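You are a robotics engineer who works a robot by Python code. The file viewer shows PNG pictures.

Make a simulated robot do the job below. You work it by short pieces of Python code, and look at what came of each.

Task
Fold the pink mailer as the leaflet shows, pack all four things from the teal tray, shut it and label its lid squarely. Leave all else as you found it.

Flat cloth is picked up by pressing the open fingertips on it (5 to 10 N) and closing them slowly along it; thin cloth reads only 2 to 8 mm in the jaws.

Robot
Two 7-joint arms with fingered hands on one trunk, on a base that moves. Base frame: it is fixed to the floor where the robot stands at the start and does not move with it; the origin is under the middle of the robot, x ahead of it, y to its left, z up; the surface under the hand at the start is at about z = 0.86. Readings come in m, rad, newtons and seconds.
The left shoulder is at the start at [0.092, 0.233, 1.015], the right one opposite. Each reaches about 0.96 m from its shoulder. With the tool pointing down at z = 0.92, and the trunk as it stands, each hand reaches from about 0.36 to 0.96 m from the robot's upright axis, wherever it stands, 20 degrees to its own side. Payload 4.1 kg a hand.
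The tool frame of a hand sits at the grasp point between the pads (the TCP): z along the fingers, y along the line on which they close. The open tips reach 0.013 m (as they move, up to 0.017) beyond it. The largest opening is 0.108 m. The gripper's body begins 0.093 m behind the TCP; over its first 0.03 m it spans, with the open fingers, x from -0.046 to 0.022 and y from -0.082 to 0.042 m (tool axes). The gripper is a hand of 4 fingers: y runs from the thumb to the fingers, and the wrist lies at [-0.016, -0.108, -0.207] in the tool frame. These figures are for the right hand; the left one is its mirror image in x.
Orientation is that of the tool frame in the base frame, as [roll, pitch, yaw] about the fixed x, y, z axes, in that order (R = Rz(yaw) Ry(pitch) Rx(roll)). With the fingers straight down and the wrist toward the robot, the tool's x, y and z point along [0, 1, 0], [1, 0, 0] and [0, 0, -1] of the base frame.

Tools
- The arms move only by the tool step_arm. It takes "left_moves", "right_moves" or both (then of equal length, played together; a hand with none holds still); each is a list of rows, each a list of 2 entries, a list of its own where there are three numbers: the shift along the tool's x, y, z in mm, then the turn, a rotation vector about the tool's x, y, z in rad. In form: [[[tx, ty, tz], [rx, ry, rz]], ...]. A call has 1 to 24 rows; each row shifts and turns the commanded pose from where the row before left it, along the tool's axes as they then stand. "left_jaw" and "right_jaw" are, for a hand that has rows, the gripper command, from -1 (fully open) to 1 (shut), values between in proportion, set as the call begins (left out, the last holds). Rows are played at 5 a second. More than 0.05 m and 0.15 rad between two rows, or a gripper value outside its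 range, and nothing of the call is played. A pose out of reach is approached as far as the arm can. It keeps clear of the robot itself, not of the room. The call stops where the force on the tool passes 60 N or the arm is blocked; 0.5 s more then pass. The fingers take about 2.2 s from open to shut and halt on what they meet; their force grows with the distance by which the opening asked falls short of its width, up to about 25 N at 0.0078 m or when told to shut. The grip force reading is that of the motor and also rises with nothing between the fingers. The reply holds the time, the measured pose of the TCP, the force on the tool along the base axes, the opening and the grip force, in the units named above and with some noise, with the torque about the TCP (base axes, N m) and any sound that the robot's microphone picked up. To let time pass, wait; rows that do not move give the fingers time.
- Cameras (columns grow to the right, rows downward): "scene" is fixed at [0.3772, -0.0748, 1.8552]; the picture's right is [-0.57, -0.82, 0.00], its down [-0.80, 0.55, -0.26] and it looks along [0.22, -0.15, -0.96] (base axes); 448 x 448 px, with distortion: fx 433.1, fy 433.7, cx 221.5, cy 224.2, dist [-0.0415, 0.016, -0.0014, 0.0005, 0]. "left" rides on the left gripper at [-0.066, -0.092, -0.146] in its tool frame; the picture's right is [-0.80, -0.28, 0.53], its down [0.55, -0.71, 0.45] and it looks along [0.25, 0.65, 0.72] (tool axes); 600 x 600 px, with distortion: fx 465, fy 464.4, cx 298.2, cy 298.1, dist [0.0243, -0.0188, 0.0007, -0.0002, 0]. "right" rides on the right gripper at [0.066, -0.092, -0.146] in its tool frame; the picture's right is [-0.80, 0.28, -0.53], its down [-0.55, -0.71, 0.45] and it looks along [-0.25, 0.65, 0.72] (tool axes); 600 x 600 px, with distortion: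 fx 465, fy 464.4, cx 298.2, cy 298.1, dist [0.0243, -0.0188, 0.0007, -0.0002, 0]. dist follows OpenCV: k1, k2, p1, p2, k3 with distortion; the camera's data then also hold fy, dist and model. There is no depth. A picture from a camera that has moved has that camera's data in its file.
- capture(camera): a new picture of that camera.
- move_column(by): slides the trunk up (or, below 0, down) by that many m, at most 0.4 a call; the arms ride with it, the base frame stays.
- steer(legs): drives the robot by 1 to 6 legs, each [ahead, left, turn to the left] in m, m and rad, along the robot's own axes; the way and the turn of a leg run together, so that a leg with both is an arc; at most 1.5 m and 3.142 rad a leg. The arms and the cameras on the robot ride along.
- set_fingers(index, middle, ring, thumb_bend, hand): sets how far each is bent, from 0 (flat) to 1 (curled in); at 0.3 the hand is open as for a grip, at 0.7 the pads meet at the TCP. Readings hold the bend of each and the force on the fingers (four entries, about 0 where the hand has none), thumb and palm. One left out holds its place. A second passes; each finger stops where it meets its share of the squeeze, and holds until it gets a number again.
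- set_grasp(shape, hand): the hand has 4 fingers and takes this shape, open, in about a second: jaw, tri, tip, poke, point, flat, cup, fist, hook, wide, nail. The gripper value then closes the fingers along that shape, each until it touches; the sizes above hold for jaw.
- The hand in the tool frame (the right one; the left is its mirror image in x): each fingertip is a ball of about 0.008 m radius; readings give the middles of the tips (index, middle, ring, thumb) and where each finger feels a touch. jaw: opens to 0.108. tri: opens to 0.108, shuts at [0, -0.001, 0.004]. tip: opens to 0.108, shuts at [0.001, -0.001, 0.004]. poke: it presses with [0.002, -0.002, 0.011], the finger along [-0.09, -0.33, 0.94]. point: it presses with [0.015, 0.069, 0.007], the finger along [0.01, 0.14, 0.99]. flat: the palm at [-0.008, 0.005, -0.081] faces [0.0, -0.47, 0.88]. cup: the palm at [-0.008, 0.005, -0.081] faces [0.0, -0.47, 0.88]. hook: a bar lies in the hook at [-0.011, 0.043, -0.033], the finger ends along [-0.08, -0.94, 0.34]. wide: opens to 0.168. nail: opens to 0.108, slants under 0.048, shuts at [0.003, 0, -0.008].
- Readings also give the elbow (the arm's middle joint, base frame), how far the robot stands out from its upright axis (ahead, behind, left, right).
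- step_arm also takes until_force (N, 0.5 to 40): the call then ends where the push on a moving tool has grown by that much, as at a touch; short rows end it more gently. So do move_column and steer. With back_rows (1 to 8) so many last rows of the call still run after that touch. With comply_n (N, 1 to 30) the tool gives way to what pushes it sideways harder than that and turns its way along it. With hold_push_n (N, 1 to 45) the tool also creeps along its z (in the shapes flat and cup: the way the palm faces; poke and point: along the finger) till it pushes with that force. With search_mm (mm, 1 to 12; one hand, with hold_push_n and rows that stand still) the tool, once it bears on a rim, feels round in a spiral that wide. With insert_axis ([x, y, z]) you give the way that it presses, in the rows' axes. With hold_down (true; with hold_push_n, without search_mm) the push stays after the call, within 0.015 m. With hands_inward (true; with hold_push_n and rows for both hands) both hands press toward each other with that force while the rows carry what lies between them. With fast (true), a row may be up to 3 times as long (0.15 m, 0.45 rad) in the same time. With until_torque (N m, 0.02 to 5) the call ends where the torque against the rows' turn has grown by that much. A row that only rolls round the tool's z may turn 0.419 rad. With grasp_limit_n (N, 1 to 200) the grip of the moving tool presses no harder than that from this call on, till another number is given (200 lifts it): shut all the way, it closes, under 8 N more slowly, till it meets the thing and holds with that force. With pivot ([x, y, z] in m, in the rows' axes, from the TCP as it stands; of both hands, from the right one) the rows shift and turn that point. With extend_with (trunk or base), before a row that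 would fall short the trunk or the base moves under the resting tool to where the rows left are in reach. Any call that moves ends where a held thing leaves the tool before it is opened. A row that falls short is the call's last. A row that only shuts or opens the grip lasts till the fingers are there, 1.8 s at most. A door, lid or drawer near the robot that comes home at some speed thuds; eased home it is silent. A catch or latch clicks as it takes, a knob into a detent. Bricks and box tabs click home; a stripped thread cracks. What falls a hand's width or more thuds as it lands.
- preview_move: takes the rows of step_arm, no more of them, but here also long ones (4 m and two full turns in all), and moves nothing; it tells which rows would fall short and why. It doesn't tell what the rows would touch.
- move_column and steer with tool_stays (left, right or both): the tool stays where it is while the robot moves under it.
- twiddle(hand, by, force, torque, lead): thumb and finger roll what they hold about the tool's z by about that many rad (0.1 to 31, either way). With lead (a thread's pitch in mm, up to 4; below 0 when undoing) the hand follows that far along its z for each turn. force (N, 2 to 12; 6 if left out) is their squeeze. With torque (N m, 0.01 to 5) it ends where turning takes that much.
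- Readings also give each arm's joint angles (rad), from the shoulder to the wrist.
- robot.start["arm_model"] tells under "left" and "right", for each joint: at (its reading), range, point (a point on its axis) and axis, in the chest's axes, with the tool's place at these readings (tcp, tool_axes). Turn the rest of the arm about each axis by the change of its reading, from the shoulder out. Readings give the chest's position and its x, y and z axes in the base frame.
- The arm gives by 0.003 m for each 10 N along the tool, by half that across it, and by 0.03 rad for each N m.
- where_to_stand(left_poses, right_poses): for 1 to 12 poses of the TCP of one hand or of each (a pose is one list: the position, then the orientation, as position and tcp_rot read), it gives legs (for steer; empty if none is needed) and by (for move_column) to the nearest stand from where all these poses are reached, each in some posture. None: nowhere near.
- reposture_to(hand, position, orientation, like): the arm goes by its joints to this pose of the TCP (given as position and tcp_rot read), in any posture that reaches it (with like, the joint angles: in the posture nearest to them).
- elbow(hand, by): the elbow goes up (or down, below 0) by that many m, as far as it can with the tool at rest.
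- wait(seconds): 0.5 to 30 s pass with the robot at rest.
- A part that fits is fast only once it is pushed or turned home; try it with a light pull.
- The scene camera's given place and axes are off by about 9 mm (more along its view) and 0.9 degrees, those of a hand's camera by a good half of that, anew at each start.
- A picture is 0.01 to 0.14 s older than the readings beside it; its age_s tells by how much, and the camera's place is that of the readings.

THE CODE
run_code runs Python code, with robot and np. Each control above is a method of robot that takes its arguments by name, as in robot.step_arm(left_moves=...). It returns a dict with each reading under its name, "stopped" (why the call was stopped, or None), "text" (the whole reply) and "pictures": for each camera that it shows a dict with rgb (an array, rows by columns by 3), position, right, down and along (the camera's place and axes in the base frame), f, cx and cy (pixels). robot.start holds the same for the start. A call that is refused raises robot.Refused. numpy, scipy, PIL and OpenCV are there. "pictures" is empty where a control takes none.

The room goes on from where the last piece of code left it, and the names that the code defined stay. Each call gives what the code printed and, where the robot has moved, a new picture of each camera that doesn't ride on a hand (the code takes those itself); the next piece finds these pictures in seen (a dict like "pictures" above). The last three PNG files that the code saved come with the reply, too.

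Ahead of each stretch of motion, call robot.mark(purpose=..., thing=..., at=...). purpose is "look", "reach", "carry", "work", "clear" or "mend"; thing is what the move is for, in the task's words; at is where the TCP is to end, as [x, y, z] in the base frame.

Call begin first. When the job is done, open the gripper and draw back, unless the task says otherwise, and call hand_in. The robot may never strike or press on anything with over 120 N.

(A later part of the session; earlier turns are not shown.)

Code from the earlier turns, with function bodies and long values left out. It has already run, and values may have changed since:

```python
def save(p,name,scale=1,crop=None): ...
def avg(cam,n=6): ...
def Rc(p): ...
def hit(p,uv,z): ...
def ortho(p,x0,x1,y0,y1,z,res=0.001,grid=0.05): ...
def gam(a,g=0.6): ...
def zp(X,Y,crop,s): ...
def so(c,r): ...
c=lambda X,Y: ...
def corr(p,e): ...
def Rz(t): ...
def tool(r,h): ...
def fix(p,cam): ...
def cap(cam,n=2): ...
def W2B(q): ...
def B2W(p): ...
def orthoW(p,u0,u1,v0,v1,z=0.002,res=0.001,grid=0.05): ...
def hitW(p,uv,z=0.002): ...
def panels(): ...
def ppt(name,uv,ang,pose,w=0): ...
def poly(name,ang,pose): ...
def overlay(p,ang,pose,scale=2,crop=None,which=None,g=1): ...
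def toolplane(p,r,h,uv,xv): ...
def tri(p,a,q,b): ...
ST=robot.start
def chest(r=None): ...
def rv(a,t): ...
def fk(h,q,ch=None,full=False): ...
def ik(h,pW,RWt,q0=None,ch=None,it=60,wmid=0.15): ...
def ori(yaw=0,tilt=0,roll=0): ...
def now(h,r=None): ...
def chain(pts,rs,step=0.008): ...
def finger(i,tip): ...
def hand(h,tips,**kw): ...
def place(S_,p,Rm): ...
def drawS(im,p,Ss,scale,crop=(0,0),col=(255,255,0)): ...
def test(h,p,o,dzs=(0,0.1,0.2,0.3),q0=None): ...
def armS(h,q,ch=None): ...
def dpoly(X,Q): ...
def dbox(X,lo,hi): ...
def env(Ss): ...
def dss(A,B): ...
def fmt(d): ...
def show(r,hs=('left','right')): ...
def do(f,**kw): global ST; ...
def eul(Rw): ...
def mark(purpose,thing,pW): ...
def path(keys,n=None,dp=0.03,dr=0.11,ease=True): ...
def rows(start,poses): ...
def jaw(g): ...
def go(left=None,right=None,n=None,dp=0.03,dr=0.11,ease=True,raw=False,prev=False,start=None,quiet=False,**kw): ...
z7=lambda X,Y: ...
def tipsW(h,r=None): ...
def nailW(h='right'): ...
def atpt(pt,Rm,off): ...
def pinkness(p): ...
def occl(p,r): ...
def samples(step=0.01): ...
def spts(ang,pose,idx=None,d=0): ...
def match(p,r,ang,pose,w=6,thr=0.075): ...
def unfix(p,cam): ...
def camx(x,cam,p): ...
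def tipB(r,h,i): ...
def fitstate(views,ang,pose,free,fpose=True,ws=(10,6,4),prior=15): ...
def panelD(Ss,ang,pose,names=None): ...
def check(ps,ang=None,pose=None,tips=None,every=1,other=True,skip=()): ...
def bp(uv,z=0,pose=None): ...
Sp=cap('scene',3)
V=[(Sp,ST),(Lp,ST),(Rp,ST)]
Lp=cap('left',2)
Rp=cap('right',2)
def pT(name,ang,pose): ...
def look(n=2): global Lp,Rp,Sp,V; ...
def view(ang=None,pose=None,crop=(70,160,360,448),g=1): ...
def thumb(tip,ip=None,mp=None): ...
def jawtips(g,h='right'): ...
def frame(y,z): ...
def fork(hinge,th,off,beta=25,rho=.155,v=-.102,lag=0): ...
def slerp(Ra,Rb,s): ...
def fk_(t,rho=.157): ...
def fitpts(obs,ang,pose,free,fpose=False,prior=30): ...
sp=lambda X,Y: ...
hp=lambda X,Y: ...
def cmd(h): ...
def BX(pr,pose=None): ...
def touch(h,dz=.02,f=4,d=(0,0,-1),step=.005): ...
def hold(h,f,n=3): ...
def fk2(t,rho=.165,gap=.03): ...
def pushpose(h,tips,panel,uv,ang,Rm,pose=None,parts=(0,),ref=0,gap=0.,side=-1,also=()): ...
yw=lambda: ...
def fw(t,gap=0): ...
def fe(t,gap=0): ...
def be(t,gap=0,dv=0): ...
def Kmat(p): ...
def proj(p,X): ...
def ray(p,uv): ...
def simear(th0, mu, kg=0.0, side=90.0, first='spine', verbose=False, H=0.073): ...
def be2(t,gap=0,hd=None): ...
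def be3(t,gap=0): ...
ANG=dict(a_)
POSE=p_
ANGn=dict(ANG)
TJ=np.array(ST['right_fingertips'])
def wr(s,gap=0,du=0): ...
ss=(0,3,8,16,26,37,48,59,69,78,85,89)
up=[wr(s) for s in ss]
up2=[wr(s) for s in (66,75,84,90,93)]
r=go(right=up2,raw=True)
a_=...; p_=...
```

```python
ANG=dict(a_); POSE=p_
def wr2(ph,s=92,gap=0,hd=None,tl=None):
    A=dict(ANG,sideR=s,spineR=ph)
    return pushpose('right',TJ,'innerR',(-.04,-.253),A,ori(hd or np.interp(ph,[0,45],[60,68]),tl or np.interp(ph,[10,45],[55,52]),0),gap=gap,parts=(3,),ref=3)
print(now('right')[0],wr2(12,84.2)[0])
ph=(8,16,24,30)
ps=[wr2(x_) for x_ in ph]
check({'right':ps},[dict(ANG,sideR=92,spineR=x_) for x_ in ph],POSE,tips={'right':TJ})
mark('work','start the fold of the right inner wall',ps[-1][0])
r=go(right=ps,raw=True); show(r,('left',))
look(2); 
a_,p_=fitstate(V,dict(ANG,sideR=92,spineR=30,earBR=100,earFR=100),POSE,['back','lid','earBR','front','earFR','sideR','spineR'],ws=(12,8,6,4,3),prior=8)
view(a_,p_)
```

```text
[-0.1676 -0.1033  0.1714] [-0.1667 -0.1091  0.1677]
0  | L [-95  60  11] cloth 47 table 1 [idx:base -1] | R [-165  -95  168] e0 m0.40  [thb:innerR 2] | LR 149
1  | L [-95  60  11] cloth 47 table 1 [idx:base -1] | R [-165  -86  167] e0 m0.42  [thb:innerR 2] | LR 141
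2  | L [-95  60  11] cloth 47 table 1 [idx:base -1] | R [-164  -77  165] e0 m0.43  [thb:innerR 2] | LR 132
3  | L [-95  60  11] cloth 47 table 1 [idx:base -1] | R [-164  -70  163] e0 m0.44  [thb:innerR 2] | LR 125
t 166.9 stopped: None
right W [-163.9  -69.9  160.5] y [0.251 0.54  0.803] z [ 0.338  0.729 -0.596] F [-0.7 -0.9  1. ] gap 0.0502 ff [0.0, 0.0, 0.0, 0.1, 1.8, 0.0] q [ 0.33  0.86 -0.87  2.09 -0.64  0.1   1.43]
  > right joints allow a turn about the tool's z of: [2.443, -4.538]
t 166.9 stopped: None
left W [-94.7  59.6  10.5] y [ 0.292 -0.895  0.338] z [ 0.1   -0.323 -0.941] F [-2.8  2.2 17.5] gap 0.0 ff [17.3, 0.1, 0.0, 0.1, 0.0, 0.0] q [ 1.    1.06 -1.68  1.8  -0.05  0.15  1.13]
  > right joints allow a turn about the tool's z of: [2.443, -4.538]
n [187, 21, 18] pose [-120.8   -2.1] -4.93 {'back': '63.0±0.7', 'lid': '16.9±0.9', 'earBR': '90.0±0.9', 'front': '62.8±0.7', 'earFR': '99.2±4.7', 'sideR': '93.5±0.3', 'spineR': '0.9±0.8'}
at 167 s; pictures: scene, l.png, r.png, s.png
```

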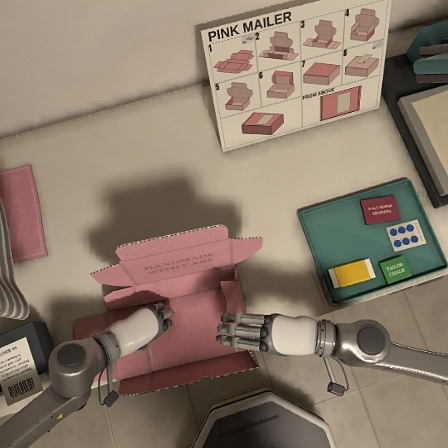

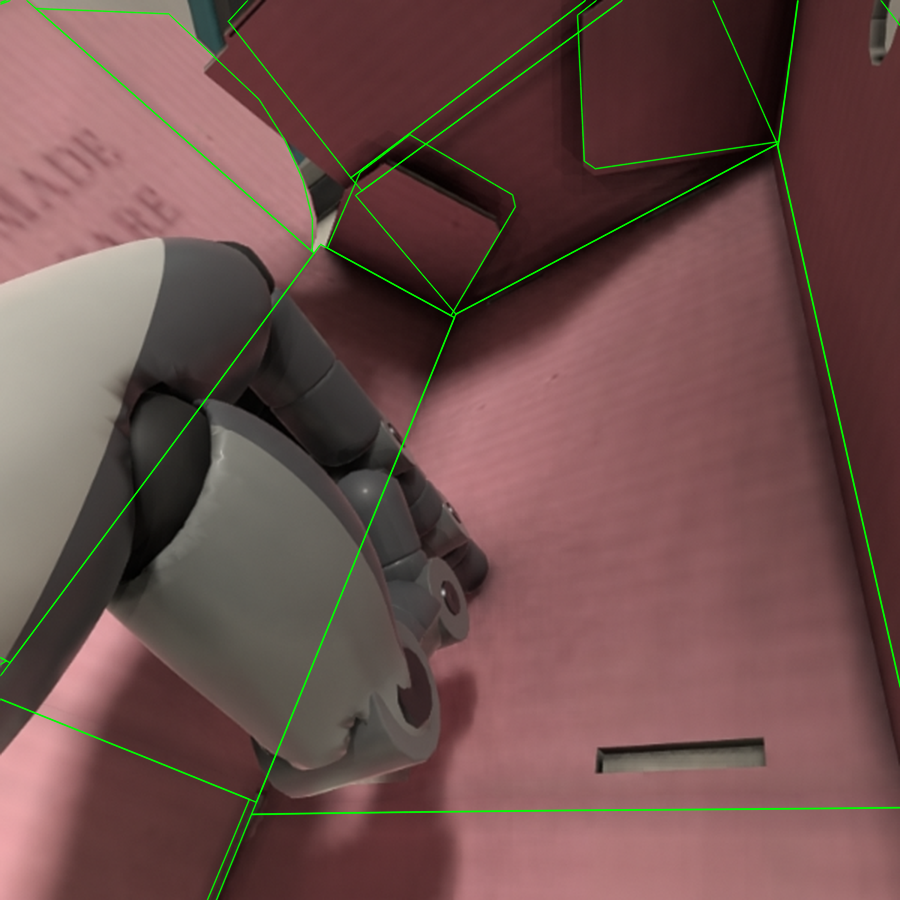

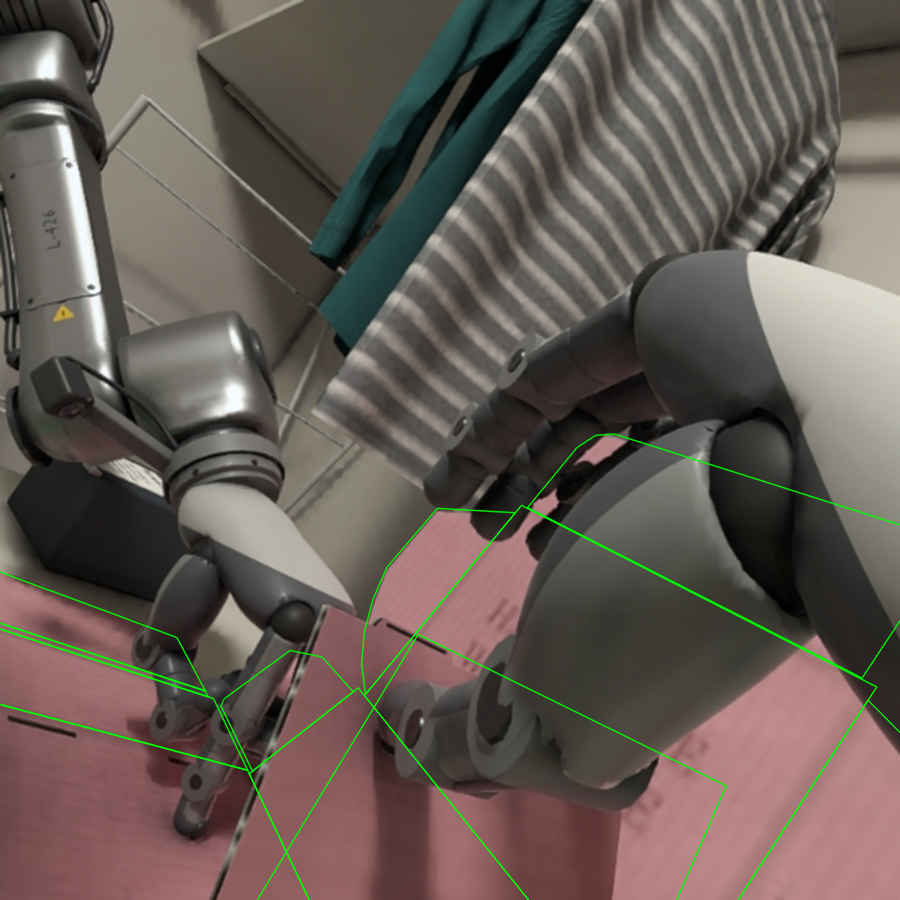

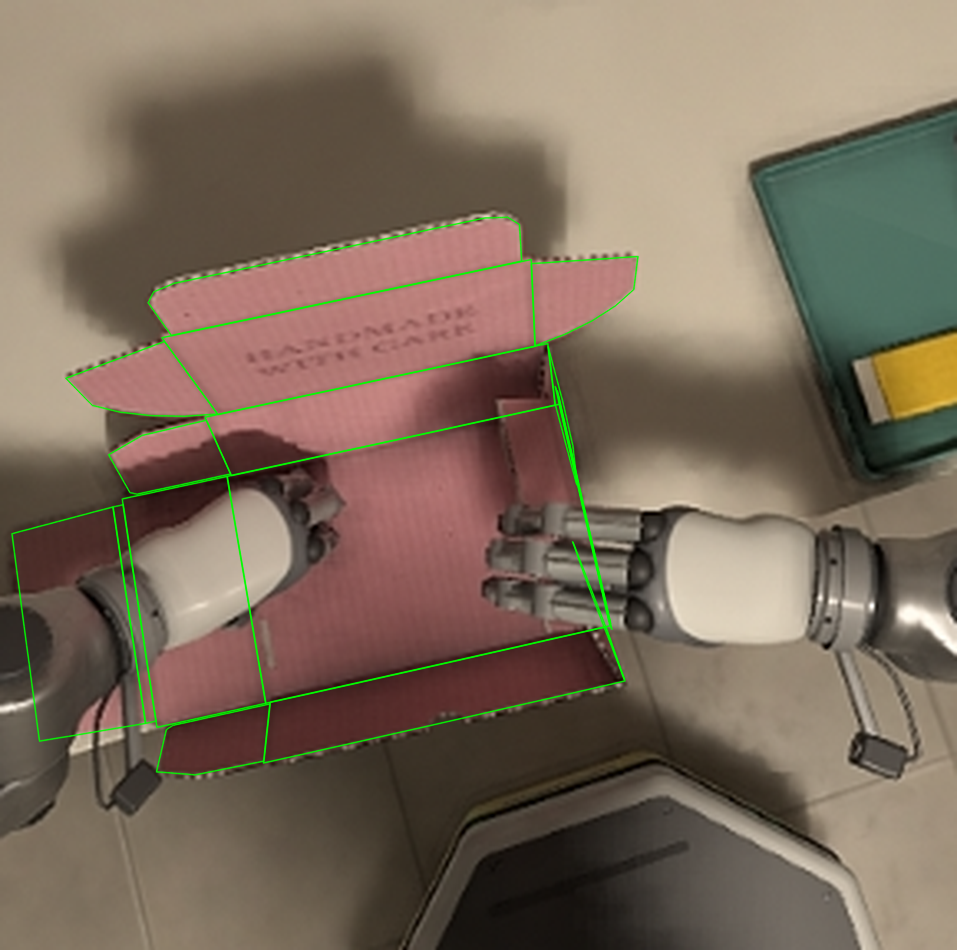

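```python
obs=[(Sp,'innerR',(.0686,-.2675),sp(497,401)),(Lp,'innerR',(.0686,-.2675),hp(205,72)),(Rp,'innerR',(-.0686,-.2675),hp(320,606)),(Lp,'earBR',(.1297,-.183),hp(385,163)),(Lp,'earBR',(.0815,-.183),hp(497,218))]
a_,p_=fitpts(obs,dict(ANG,sideR=98,spineR=20,earBR=105,earFR=105),POSE,['sideR','spineR','earBR'])
a_,p_=fitstate(V,a_,POSE,['back','lid','earBR','front','earFR','sideR','spineR'],ws=(4,3),prior=3)
view(a_,p_,g=1.8)
```

```text
res [ 0.8  0.3  0.3  0.3 -0.5 -1.   0.8 -0.3  0.1  0.9] pose [-121.3   -1.6] -5.05 {'sideR': np.float64(94.4), 'spineR': np.float64(25.3), 'earBR': np.float64(107.4)}
n [151, 25, 18] pose [-120.6   -2. ] -4.96 {'back': '63.0±0.6', 'lid': '16.9±0.8', 'earBR': '107.7±3.0', 'front': '62.6±0.6', 'earFR': '106.0±3.5', 'sideR': '93.7±0.4', 'spineR': '32.6±2.5'}
at 167 s; pictures: l.png, r.png, s.png
```

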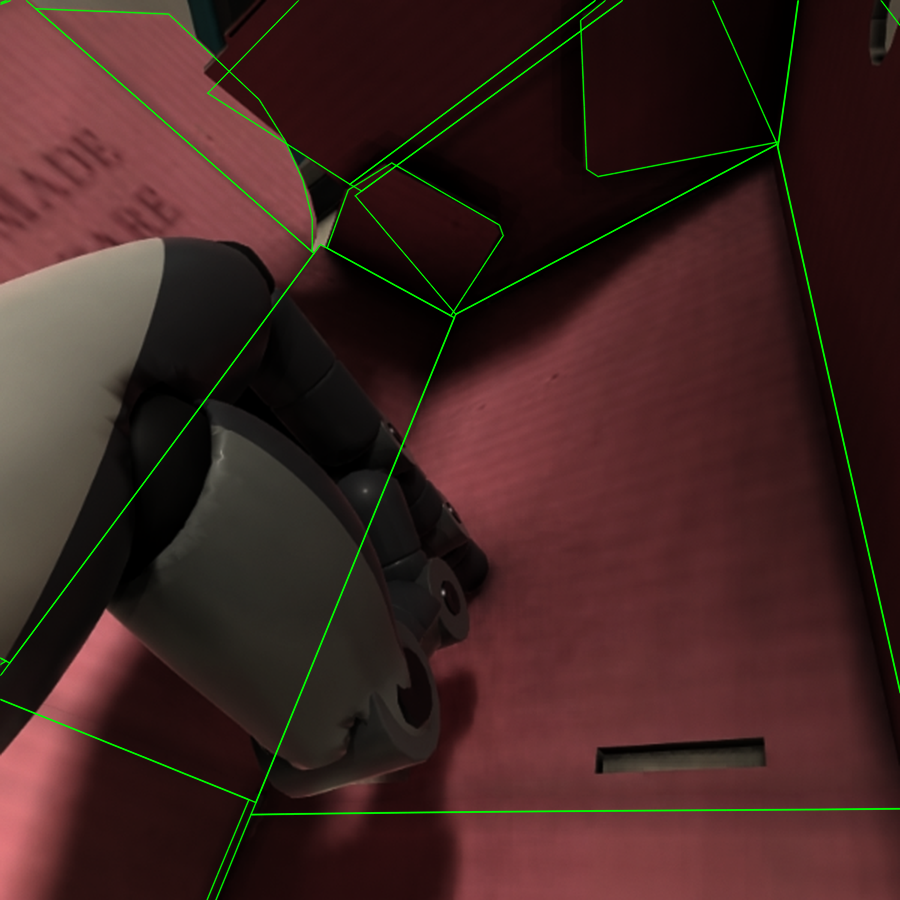

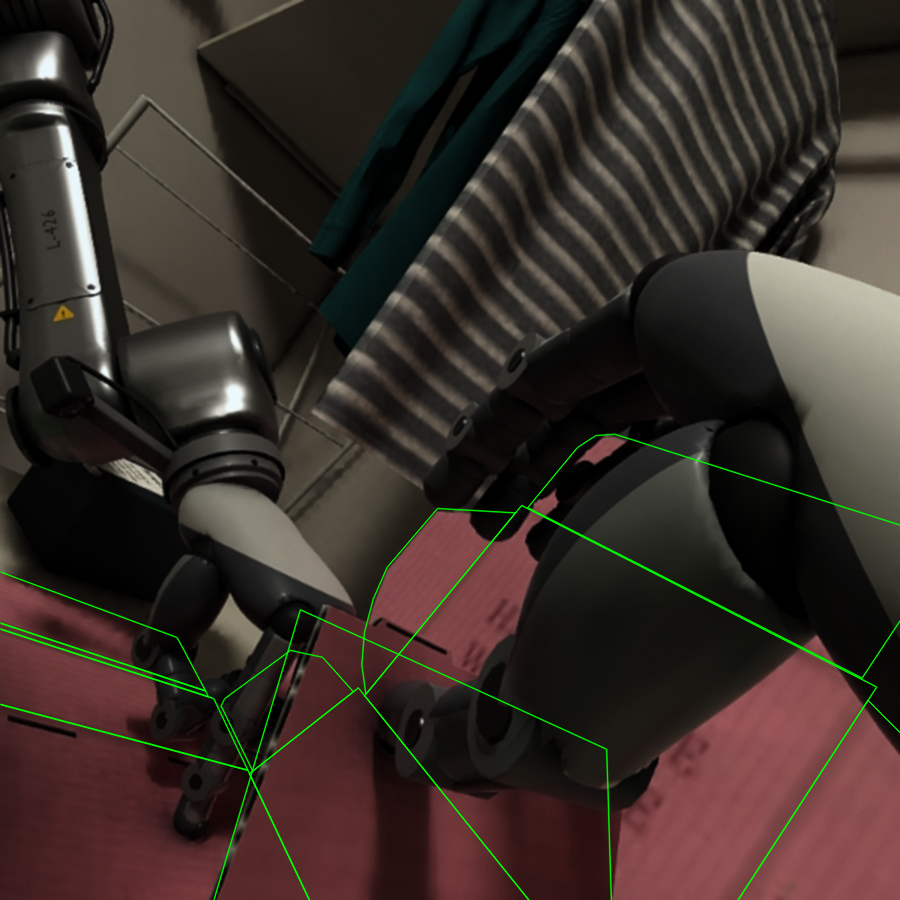

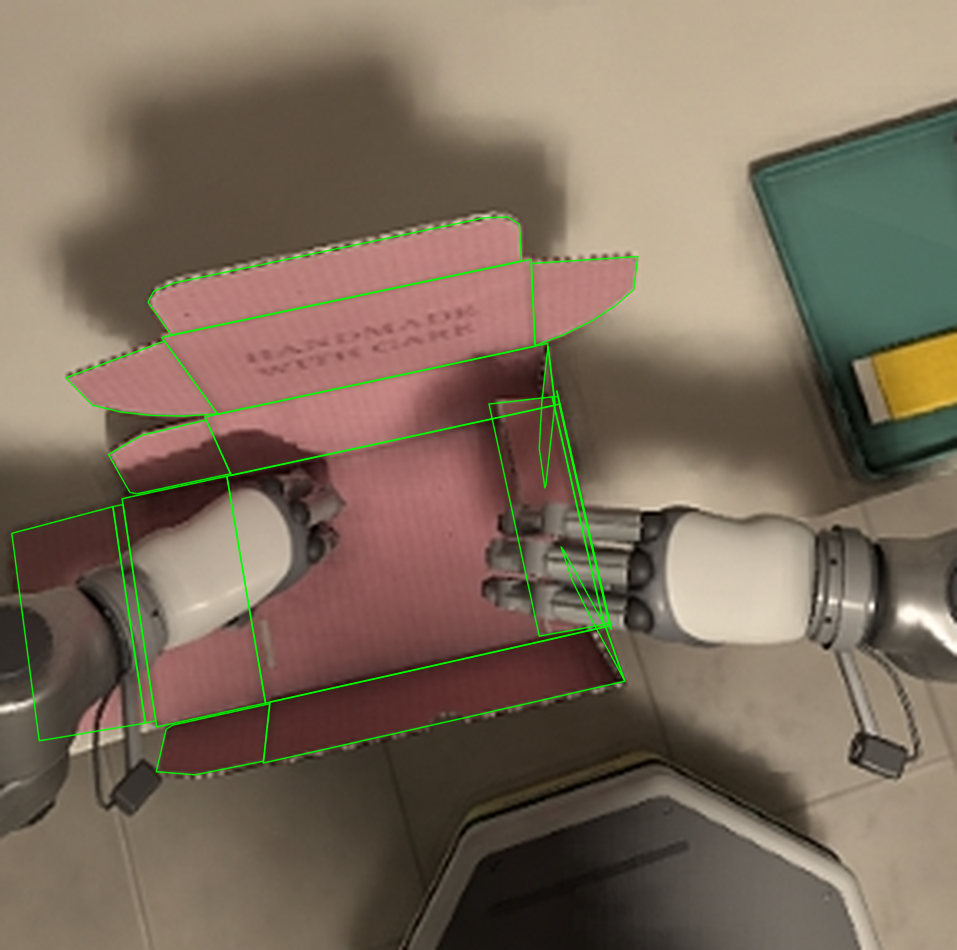

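```python
ANG=dict(a_,sideR=94.4,spineR=25.3); POSE=p_; ANGn=dict(ANG,sideR=0,spineR=0,earBR=72,earFR=78)
dn=[wr2(14),wr(94),wr(84),wr(72),wr(59),wr(46),wr(35),wr(27),wr(23)]
AR=dict(ANGn,sideR=28)
Rb=ori(72+np.degrees(POSE[2]),2,0)
HB_R=(bp((.012,-.04),.026),Rb)
p,Rm=dn[-1]
keys=[dn[-1],(p+[-.002,-.028,.006],Rm),(p+[0,-.04,.05],ori(42,55,0)),(np.array([-.15,-.19,.15]),ori(52,32,0)),(np.array([-.118,-.085,.125]),ori(63,10,0)),(HB_R[0]+[0,-.004,.04],Rb),HB_R]
ap=path(keys,18)
check({'right':dn[-2:]+ap},AR,POSE,tips={'right':TJ})
```

```text
0  | L [-95  60  11] cloth 47 table 0 [idx:base -2] | R [-180 -231   87] e0 m0.57 table 47 [thb:innerR 4] | LR 258
1  | L [-95  60  11] cloth 47 table 0 [idx:base -2] | R [-182 -235   77] e0 m0.59 table 38 [thb:innerR 14] | LR 261
2  | L [-95  60  11] cloth 47 table 0 [idx:base -2] | R [-183 -253   80] e0 m0.59 table 40 tray 49 | LR 278
3  | L [-95  60  11] cloth 47 table 0 [idx:base -2] | R [-184 -265   85] e0 m0.59 table 45 tray 44 | LR 290
4  | L [-95  60  11] cloth 47 table 0 [idx:base -2] | R [-184 -271  100] e0 m0.53  | LR 297
5  | L [-95  60  11] cloth 47 table 0 [idx:base -2] | R [-183 -275  120] e0 m0.44  | LR 302
6  | L [-95  60  11] cloth 47 table 0 [idx:base -2] | R [-181 -274  131] e0 m0.39  | LR 301
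7  | L [-95  60  11] cloth 47 table 0 [idx:base -2] | R [-175 -260  139] e0 m0.35  | LR 286
8  | L [-95  60  11] cloth 47 table 0 [idx:base -2] | R [-166 -237  145] e0 m0.31  | LR 261
9  | L [-95  60  11] cloth 47 table 0 [idx:base -2] | R [-156 -208  149] e0 m0.28  | LR 231
10  | L [-95  60  11] cloth 47 table 0 [idx:base -2] | R [-147 -182  150] e0 m0.26  | LR 202
11  | L [-95  60  11] cloth 47 table 0 [idx:base -2] | R [-138 -154  146] e0 m0.26  | LR 171
12  | L [-95  60  11] cloth 47 table 0 [idx:base -2] | R [-128 -125  140] e0 m0.29  | LR 138
13  | L [-95  60  11] cloth 47 table 0 [idx:base -2] | R [-121  -99  131] e0 m0.34  | LR 108
14  | L [-95  60  11] cloth 47 table 0 [idx:base -2] | R [-117  -79  121] e0 m0.39  | LR 84
15  | L [-95  60  11] cloth 47 table 0 [idx:base -2] | R [-114  -62  101] e0 m0.44  | LR 58
16  | L [-95  60  11] cloth 47 table 0 [idx:base -2] | R [-112  -50   78] e0 m0.45  | LR 39
17  | L [-95  60  11] cloth 47 table 0 [idx:base -2] | R [-112  -46   59] e0 m0.46 table 47 | LR 28
18  | L [-95  60  11] cloth 47 table 0 [idx:base -2] | R [-112  -44   41] e0 m0.48 table 29 | LR 22
19  | L [-95  60  11] cloth 47 table 0 [idx:base -2] | R [-112  -43   26] e0 m0.50 table 14 [idx:base 14] [mid:base 13] [thb:base 12] | LR 20
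at 167 s; pictures: none, as the robot has not moved
```

```python
mark('clear','right side wall',dn[-1][0])
r=go(right=dn,raw=True)
look(1)
obs_s=None
best=[]
a_,p_=fitstate(V,dict(ANGn,sideR=26),POSE,['back','lid','earBR','front','earFR','sideR','spineR'],ws=(12,8,6,4,3),prior=6)
view(a_,p_)
```

```text
t 169.2 stopped: None
right W [-181.7 -234.8   78.6] y [0.297 0.243 0.923] z [ 0.715  0.584 -0.384] F [ 0.9 -0.8  0.4] gap 0.0515 ff [0.0, 1.9, 0.1, 0.0, 0.1, 0.1] q [-0.34  0.41 -0.25  1.93 -0.58  0.52  0.93]
  > right joints allow a turn about the tool's z of: [1.745, -3.84]
n [146, 33, 60] pose [-120.6   -2.3] -4.9 {'back': '63.0±0.5', 'lid': '17.0±0.7', 'earBR': '87.8±3.0', 'front': '62.6±0.4', 'earFR': '79.3±2.2', 'sideR': '28.6±0.9', 'spineR': '22.5±1.7'}
at 169 s; pictures: scene, l.png, r.png, s.png
```

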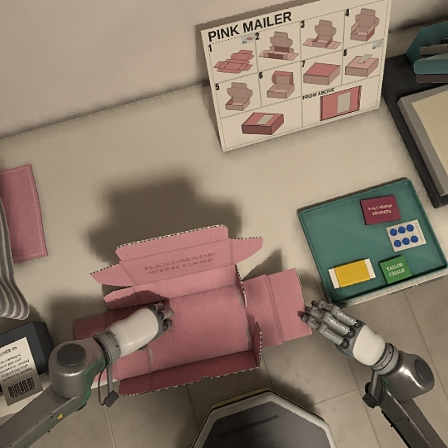

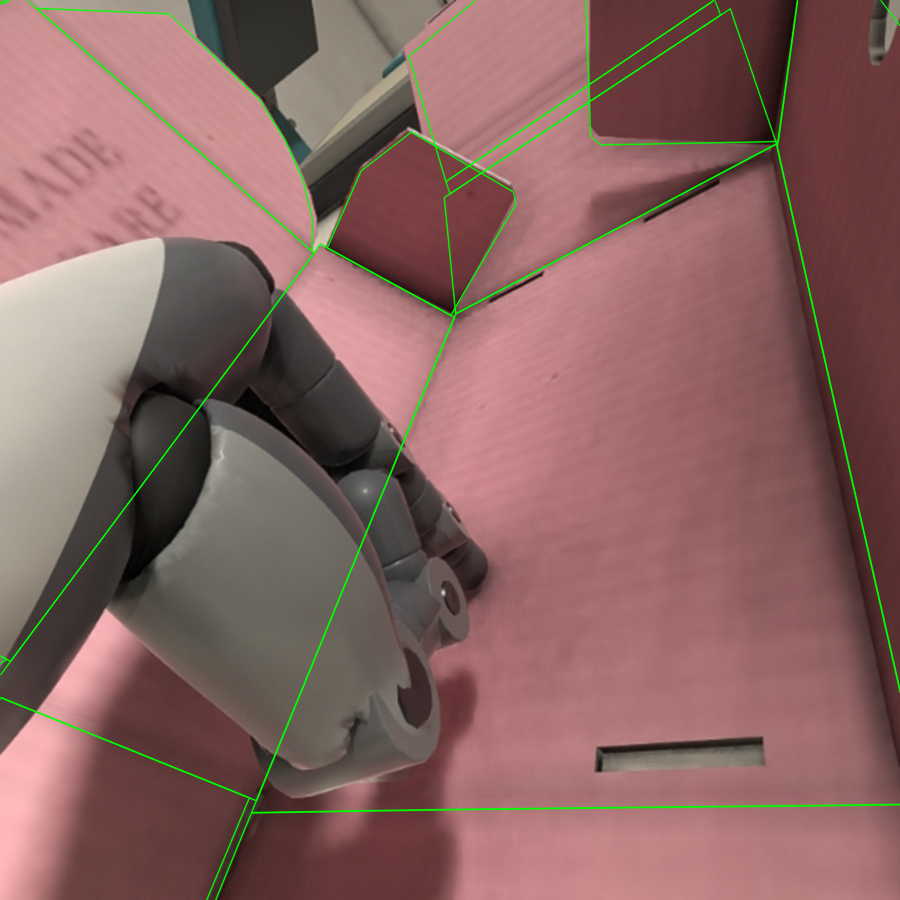

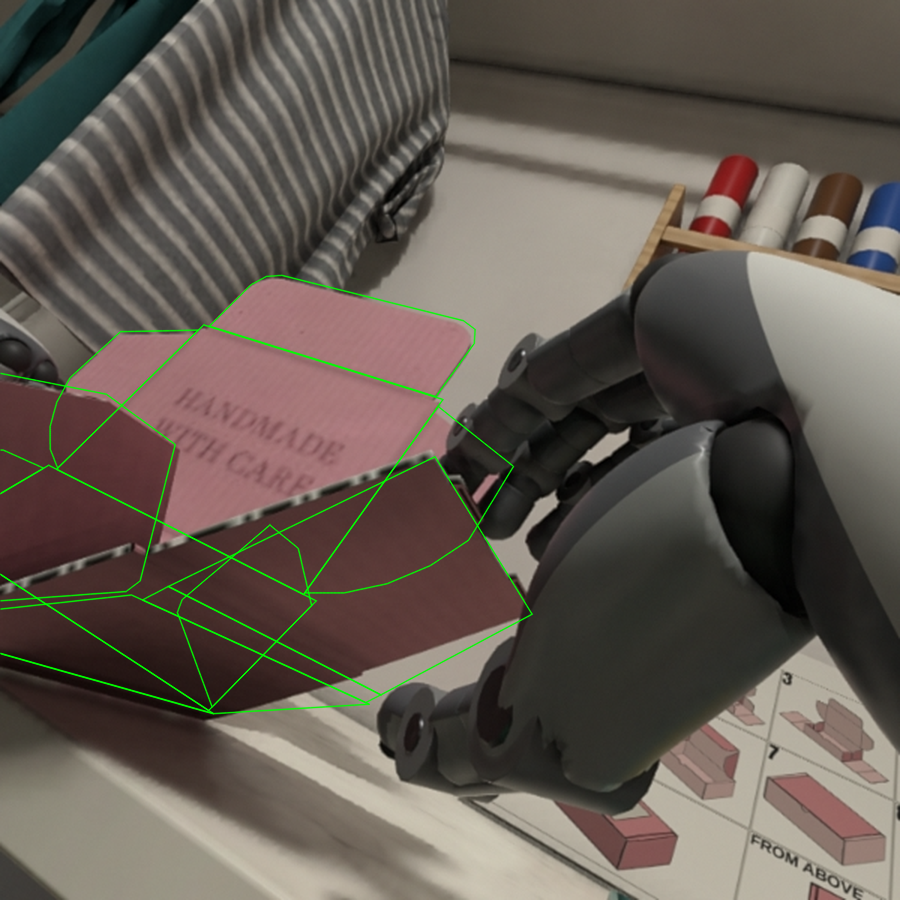

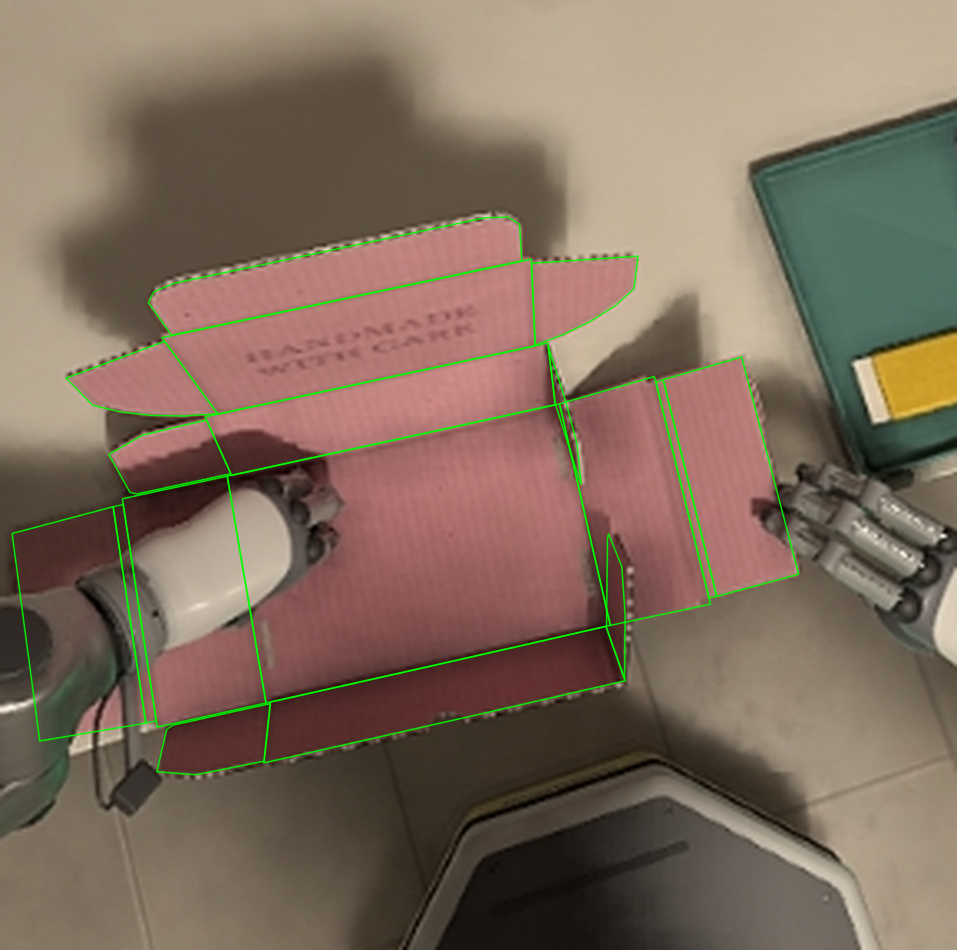

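```python
ANG=dict(a_,sideR=39,spineR=0); POSE=p_
AR=dict(ANG,sideR=52)
HB_R=(bp((.012,-.046),.024),Rb)
p,Rm=now('right')
keys=[(p,Rm),(p+[-.006,-.024,.016],Rm),(p+[-.004,-.024,.062],ori(42,57,0)),(np.array([-.168,-.225,.185]),ori(48,42,0)),(np.array([-.135,-.135,.18]),ori(58,20,0)),(np.array([-.118,-.068,.115]),ori(65,6,0)),(HB_R[0]+[0,-.002,.035],Rb),HB_R]
ap=path(keys,19)
check({'right':ap},[ANG,dict(ANG,sideR=42)]+[AR]*17,POSE,tips={'right':TJ})
```

```text
0  | L [-95  60  10] cloth 47 table 0 [idx:base -2] | R [-186 -251   86] e0 m0.57 table 47 [idx:innerR 10] | LR 277
1  | L [-95  60  10] cloth 47 table 0 [idx:base -2] | R [-188 -259   97] e0 m0.54  | LR 287
2  | L [-95  60  10] cloth 47 table 0 [idx:base -2] | R [-187 -259  115] e0 m0.47  | LR 289
3  | L [-95  60  10] cloth 47 table 0 [idx:base -2] | R [-186 -259  136] e0 m0.38  | LR 291
4  | L [-95  60  10] cloth 47 table 0 [idx:base -2] | R [-183 -255  155] e0 m0.32  | LR 290
5  | L [-95  60  10] cloth 47 table 0 [idx:base -2] | R [-176 -243  175] e0 m0.26  | LR 280
6  | L [-95  60  10] cloth 47 table 0 [idx:base -2] | R [-169 -226  185] e0 m0.23  | LR 264
7  | L [-95  60  10] cloth 47 table 0 [idx:base -2] | R [-160 -207  185] e0 m0.21  | LR 243
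8  | L [-95  60  10] cloth 47 table 0 [idx:base -2] | R [-151 -182  184] e0 m0.20  | LR 216
9  | L [-95  60  10] cloth 47 table 0 [idx:base -2] | R [-142 -156  182] e0 m0.20  | LR 187
10  | L [-95  60  10] cloth 47 table 0 [idx:base -2] | R [-134 -132  180] e0 m0.22  | LR 162
11  | L [-95  60  10] cloth 47 table 0 [idx:base -2] | R [-128 -109  167] e0 m0.26  | LR 132
12  | L [-95  60  10] cloth 47 table 0 [idx:base -2] | R [-123  -87  144] e0 m0.32  | LR 101
13  | L [-95  60  10] cloth 47 table 0 [idx:base -2] | R [-119  -71  120] e0 m0.38  | LR 75
14  | L [-95  60  10] cloth 47 table 0 [idx:base -2] | R [-116  -61   99] e0 m0.43  | LR 56
15  | L [-95  60  10] cloth 47 table 0 [idx:base -2] | R [-113  -54   76] e0 m0.48  | LR 42
16  | L [-95  60  10] cloth 47 table 0 [idx:base -2] | R [-113  -51   56] e0 m0.51 table 44 | LR 32
17  | L [-95  60  10] cloth 47 table 0 [idx:base -2] | R [-113  -50   39] e0 m0.53 table 27 | LR 28
18  | L [-95  60  10] cloth 47 table 0 [idx:base -2] | R [-113  -49   24] e0 m0.55 table 12 [idx:base 12] [mid:base 11] [thb:base 10] | LR 26
at 169 s; pictures: none, as the robot has not moved
```

```python
mark('reach','base of the pink mailer, to hold it down',HB_R[0]-[0,0,.01])
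r=go(right=ap,raw=True)
look(1)
r=touch('right',.018,4,step=.004); show(r,('right',))
r=hold('right',18); show(r,('right','left')); print(tipsW('right').round(4))
look(2)
a_,p_=fitstate(V,dict(ANG,sideR=42),POSE,['back','lid','earBR','front','earFR','sideR'],ws=(12,8,6,4,3),prior=6)
view(a_,p_)
```

```text
t 174.4 stopped: None
right W [-111.7  -48.7   21.8] y [0.39  0.92  0.036] z [ 0.013  0.033 -0.999] F [0.8 0.2 0. ] gap 0.051 ff [0.1, 0.0, 0.1, 0.0, 0.0, 0.0] q [ 1.42  0.78 -1.96  1.99  0.46 -0.39  1.08]
  > right joints allow a turn about the tool's z of: [2.269, -3.84]
t 175.7 stopped: stopped in row 4 (right hand): the force on the tool changed by as much as was asked; the commanded pose now lies on the row's line, as far along as the tool got
right W [-112.   -50.5   16.7] y [0.39  0.92  0.034] z [ 0.012  0.031 -0.999] F [ 1.1 -0.8  3.1] gap 0.0496 ff [0.1, 0.0, 0.0, 0.1, 2.9, 0.1] q [ 1.4   0.78 -1.96  1.98  0.45 -0.39  1.08]
  > right joints allow a turn about the tool's z of: [2.443, -3.84]
  > stopped in row 4 (right hand): the force on the tool changed by as much as was asked; the commanded pose now lies on the row's line, as far along as the tool got
t 176.4 stopped: None
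right W [-111.2  -50.5   16.3] y [0.388 0.921 0.022] z [ 0.009  0.02  -1.   ] F [ 0.2 -0.8 16.3] gap 0.0505 ff [0.1, 0.0, 0.1, 0.0, 16.7, 0.1] q [ 1.42  0.77 -1.97  1.98  0.47 -0.39  1.07]
left W [-94.3  59.   11.2] y [ 0.292 -0.894  0.341] z [ 0.103 -0.325 -0.94 ] F [-1.   1.4 18.5] gap 0.0 ff [18.9, 0.1, 0.1, 0.1, 0.1, 0.0] q [ 1.    1.06 -1.68  1.8  -0.05  0.15  1.14]
  > right joints allow a turn about the tool's z of: [2.443, -3.84]
[[-0.1058 -0.0169  0.0134]
 [-0.0895 -0.025   0.0135]
 [-0.0736 -0.0304  0.0169]
 [-0.1213 -0.083   0.0122]]
n [125, 12, 12] pose [-120.3   -2.6] -4.93 {'back': '61.9±0.7', 'lid': '18.4±0.8', 'earBR': '87.7±0.7', 'front': '62.6±0.5', 'earFR': '79.3±6.0', 'sideR': '40.2±0.9'}
at 176 s; pictures: scene, l.png, r.png, s.png
```

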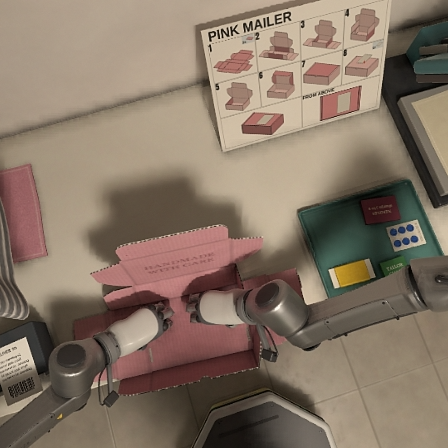

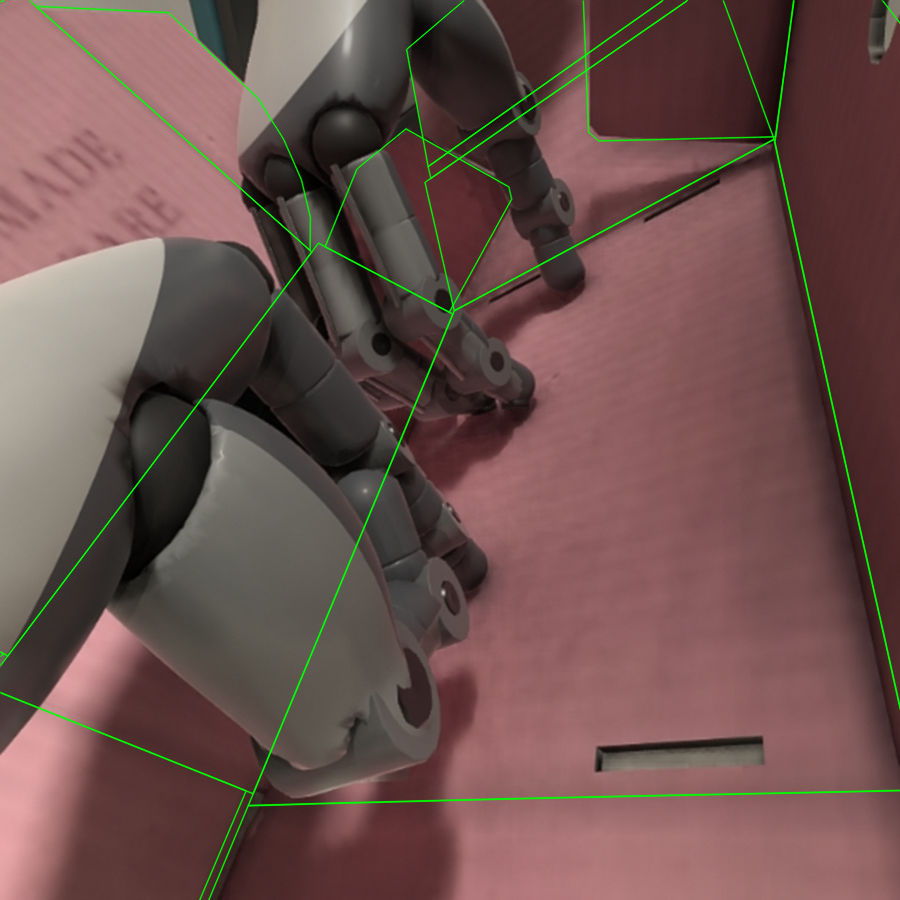

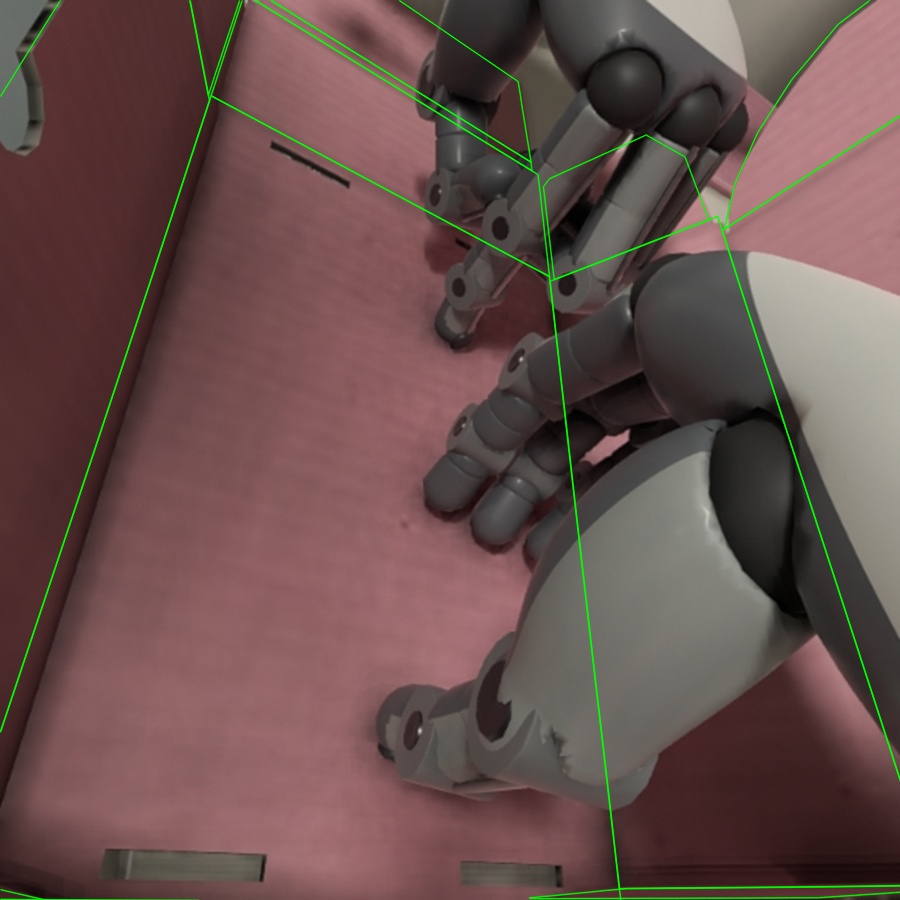

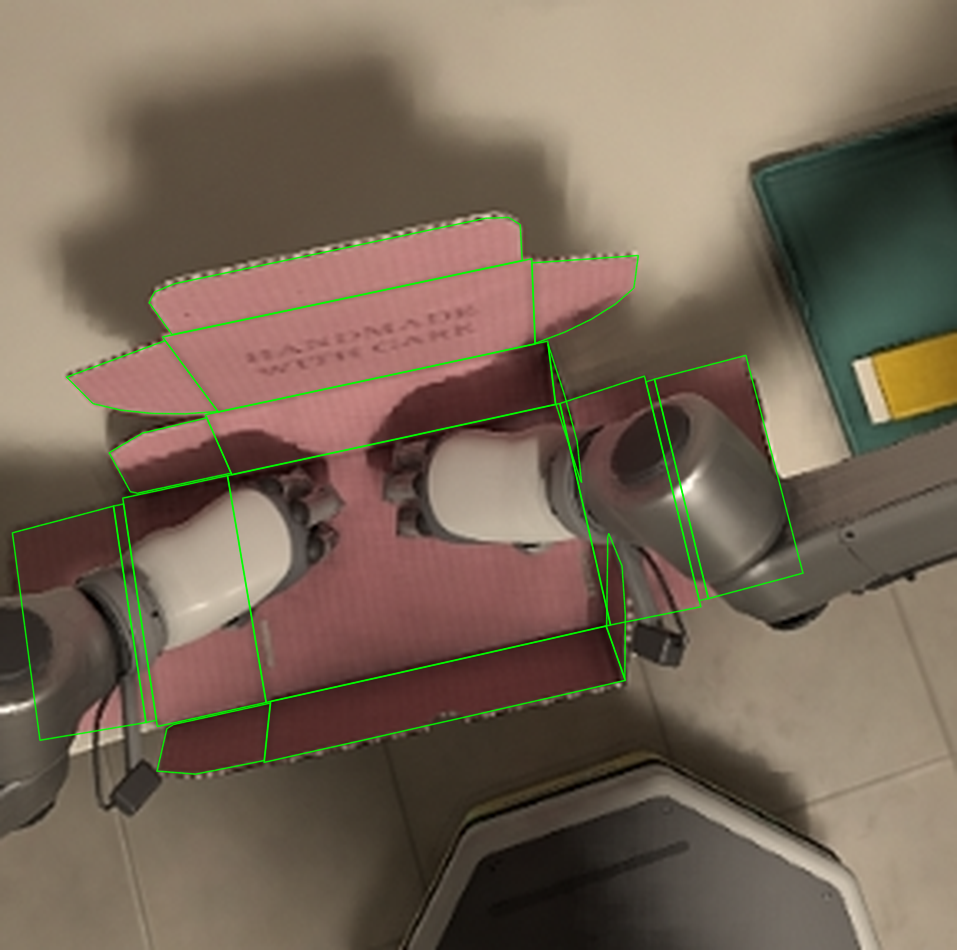

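```python
ANG=dict(a_,spineR=0); POSE=p_; print(ANG)
TPL=np.array(ST['left_fingertips']); print(TPL)
yb=np.degrees(POSE[2])
def fl(t,gap=0,o=None):
    o=o or (np.interp(t,[0,140],[-22,-30]),np.interp(t,[0,135],[34,10]),np.interp(t,[0,135],[-24,-42]))
    return pushpose('left',TPL,'earFL',(-.108,.167),dict(ANG,earFL=t),ori(o[0]+yb,o[1],o[2]),gap=gap,parts=(0,1,2,3),ref=0)
tf_=(0,15,35,55,75,95,115,135,146)
check({'left':[fl(t) for t in tf_]},[dict(ANG,earFL=t) for t in tf_],POSE)
print()
def bl(t,gap=0,o=None):
    o=o or (np.interp(t,[0,140],[6,0]),np.interp(t,[0,140],[4,10]),np.interp(t,[0,50,140],[-46,-46,-36]))
    return pushpose('left',TPL,'earBL',(np.interp(t,[0,60,140],[.116,.108,.104]),.167),dict(ANG,earBL=t),ori(o[0]+yb,o[1],o[2]),gap=gap,parts=(0,1,2,3),ref=0)
check({'left':[bl(t) for t in tf_]},[dict(ANG,earBL=t,earFL=82) for t in tf_],POSE)
```

```text
{'back': np.float64(61.921960213665415), 'lid': np.float64(18.435338750992187), 'front': np.float64(62.61923763457706), 'earFR': np.float64(79.34808225632175), 'earBR': np.float64(87.673595413587), 'sideR': np.float64(40.198818190701736), 'spineR': 0}
[[-0.0024  0.0044  0.0037]
 [ 0.0094 -0.0039 -0.0496]
 [ 0.0272 -0.0072 -0.0598]
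 [-0.0057 -0.003  -0.0451]]
0  | L [-228  179   16] e0 m0.33 table 39 [idx:earFL 2] [mid:earFL 4] | R [-111  -50   16] table 4 [idx:base 3] [mid:base 3] [rng:base 7] [thb:base 2] | LR 198
1  | L [-212  183   24] e0 m0.34 table 29 [idx:earFL 2] [mid:earFL 10] | R [-111  -50   16] table 4 [idx:base 3] [mid:base 3] [rng:base 7] [thb:base 2] | LR 192
2  | L [-189  179   36] e0 m0.35 table 28 [idx:earFL 2] | R [-111  -50   16] table 4 [idx:base 3] [mid:base 3] [rng:base 7] [thb:base 2] | LR 178
3  | L [-170  165   46] e0 m0.36 table 38 [idx:earFL 2] | R [-111  -50   16] table 4 [idx:base 3] [mid:base 3] [rng:base 7] [thb:base 2] | LR 157
4  | L [-159  144   53] e0 m0.37 table 45 [idx:earFL 2] | R [-111  -50   16] table 4 [idx:base 3] [mid:base 3] [rng:base 7] [thb:base 2] | LR 133
5  | L [-156  125   55] e0 m0.38 table 47 [idx:earFL 2] | R [-111  -50   16] table 4 [idx:base 3] [mid:base 3] [rng:base 7] [thb:base 2] | LR 113
6  | L [-158  107   55] e0 m0.39 table 46 [idx:earFL 2] | R [-111  -50   16] table 4 [idx:base 3] [mid:base 3] [rng:base 7] [thb:base 2] | LR 96
7  | L [-166   91   51] e0 m0.40 table 43 [idx:earFL 2] [thb:earFL 15] | R [-111  -50   16] table 4 [idx:base 3] [mid:base 3] [rng:base 7] [thb:base 2] | LR 82
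8  | L [-173   83   48] e0 m0.39 table 40 [idx:earFL 1] [thb:earFL 9] | R [-111  -50   16] table 4 [idx:base 3] [mid:base 3] [rng:base 7] [thb:base 2] | LR 79

0  | L [ 37 155   9] e0 m0.89 cloth 14 table 1 [thb:earBL -1] | R [-111  -50   16] table 4 [idx:base 3] [mid:base 3] [rng:base 7] [thb:base 2] | LR 180
1  | L [  5 166  25] e0 m0.76 cloth 22 table 16 [thb:earBL 2] | R [-111  -50   16] table 4 [idx:base 3] [mid:base 3] [rng:base 7] [thb:base 2] | LR 176
2  | L [-38 158  44] e0 m0.60 cloth 32 table 36 [idx:earBL 2] [thb:earBL 10] | R [-111  -50   16] table 4 [idx:base 3] [mid:base 3] [rng:base 7] [thb:base 2] | LR 149
3  | L [-54 148  49] e0 m0.54 cloth 38 table 41 [idx:earBL 2] [thb:earBL 12] | R [-111  -50   16] table 4 [idx:base 3] [mid:base 3] [rng:base 7] [thb:base 2] | LR 135
4  | L [-66 134  53] e0 m0.48 cloth 48 table 45 [idx:earBL 2] | R [-111  -50   16] table 4 [idx:base 3] [mid:base 3] [rng:base 7] [thb:base 2] | LR 119
5  | L [-72 117  55] e0 m0.44 table 46 [idx:earBL 2] | R [-111  -50   16] table 4 [idx:base 3] [mid:base 3] [rng:base 7] [thb:base 2] | LR 101
6  | L [-73  98  53] e0 m0.43 table 44 [idx:earBL 2] | R [-111  -50   16] table 4 [idx:base 3] [mid:base 3] [rng:base 7] [thb:base 2] | LR 82
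7  | L [-68  80  49] e0 m0.44 table 40 [idx:earBL 2] | R [-111  -50   16] table 4 [idx:base 3] [mid:base 3] [rng:base 7] [thb:base 2] | LR 67
8  | L [-63  72  45] e0 m0.45 table 37 [idx:earBL 2] [mid:earBL 12] | R [-111  -50   16] table 4 [idx:base 3] [mid:base 3] [rng:base 7] [thb:base 2] | LR 60
at 176 s; pictures: none, as the robot has not moved
```

```python
HsL,tgL=hand('left',TPL); qL=ST['left_joint angles']
res=[]
for hd in(-50,-35,-20,-5,10):
  for tl in(-15,0,15,30):
    for ro in(-65,-50,-35,-20):
        A=dict(ANG,earFL=82)
        p,Rm=pushpose('left',TPL,'earBL',(.116,.167),A,ori(hd+yb,tl,ro),parts=(0,),ref=0)
        Hh=place(HsL,p,Rm); q,e,er,mg,_=ik('left',p,Rm,qL,it=30,wmid=.06); Ar=armS('left',q)
        ev=env(np.r_[Hh,Ar]); d=panelD(Hh[tgL>0],A,POSE); d0=panelD(Hh[tgL==0],A,POSE); d0.pop('earBL'); k=min(d,key=d.get)
        res.append((min(d[k],min(d0.values()),ev['cloth']*.6),hd,tl,ro,k,round(d[k]*1e3),round(ev['cloth']*1e3),round(e*1e3),round(mg,2),(p*1e3).round()))
for r_ in sorted(res,key=lambda a:-a[0])[:14]: print(r_)
```

```text
(np.float64(0.012169814827732156), -20, 30, -65, 'earBL', 12, 83, 0, np.float64(0.91), array([ -7., 159.,  31.]))
(np.float64(0.011848737609184866), -5, 15, -65, 'earBL', 12, 68, 0, np.float64(0.85), array([ -7., 159.,  31.]))
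(np.float64(0.01175020752538227), 10, 0, -65, 'earBL', 12, 53, 0, np.float64(0.81), array([ -7., 159.,  32.]))
(np.float64(0.011237335507186677), -35, 30, -50, 'earBL', 11, 44, 0, np.float64(1.05), array([ -6., 160.,  31.]))
(np.float64(0.011192103628727768), -5, 0, -65, 'earBL', 11, 24, 0, np.float64(0.91), array([ -6., 160.,  32.]))
(np.float64(0.011081442947486848), -20, 15, -65, 'earBL', 11, 39, 0, np.float64(0.99), array([ -6., 160.,  31.]))
(np.float64(0.01078026256010192), -50, 30, -65, 'earBL', 11, 32, 0, np.float64(0.78), array([ -4., 161.,  31.]))
(np.float64(0.01063001569326666), -35, 30, -65, 'earBL', 11, 55, 0, np.float64(1.04), array([ -6., 160.,  31.]))
(np.float64(0.010597895696284948), -20, 15, -50, 'earBL', 11, 19, 0, np.float64(0.95), array([ -6., 160.,  32.]))
(np.float64(0.010543452419268901), -50, 30, -50, 'earBL', 11, 33, 0, np.float64(0.85), array([ -4., 161.,  31.]))
(np.float64(0.00919209997691785), -5, 30, -65, 'earBL', 9, 86, 0, np.float64(0.76), array([ -8., 158.,  31.]))
(np.float64(0.008915263481565535), 10, 15, -65, 'earBL', 9, 79, 0, np.float64(0.71), array([ -8., 158.,  31.]))
(np.float64(0.008895095964157555), -35, 15, -65, 'earBL', 10, 15, 0, np.float64(0.73), array([ -5., 161.,  31.]))
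(np.float64(0.008878024107370435), -20, 30, -50, 'earBL', 9, 61, 0, np.float64(0.83), array([ -7., 159.,  31.]))
at 176 s; pictures: none, as the robot has not moved
```

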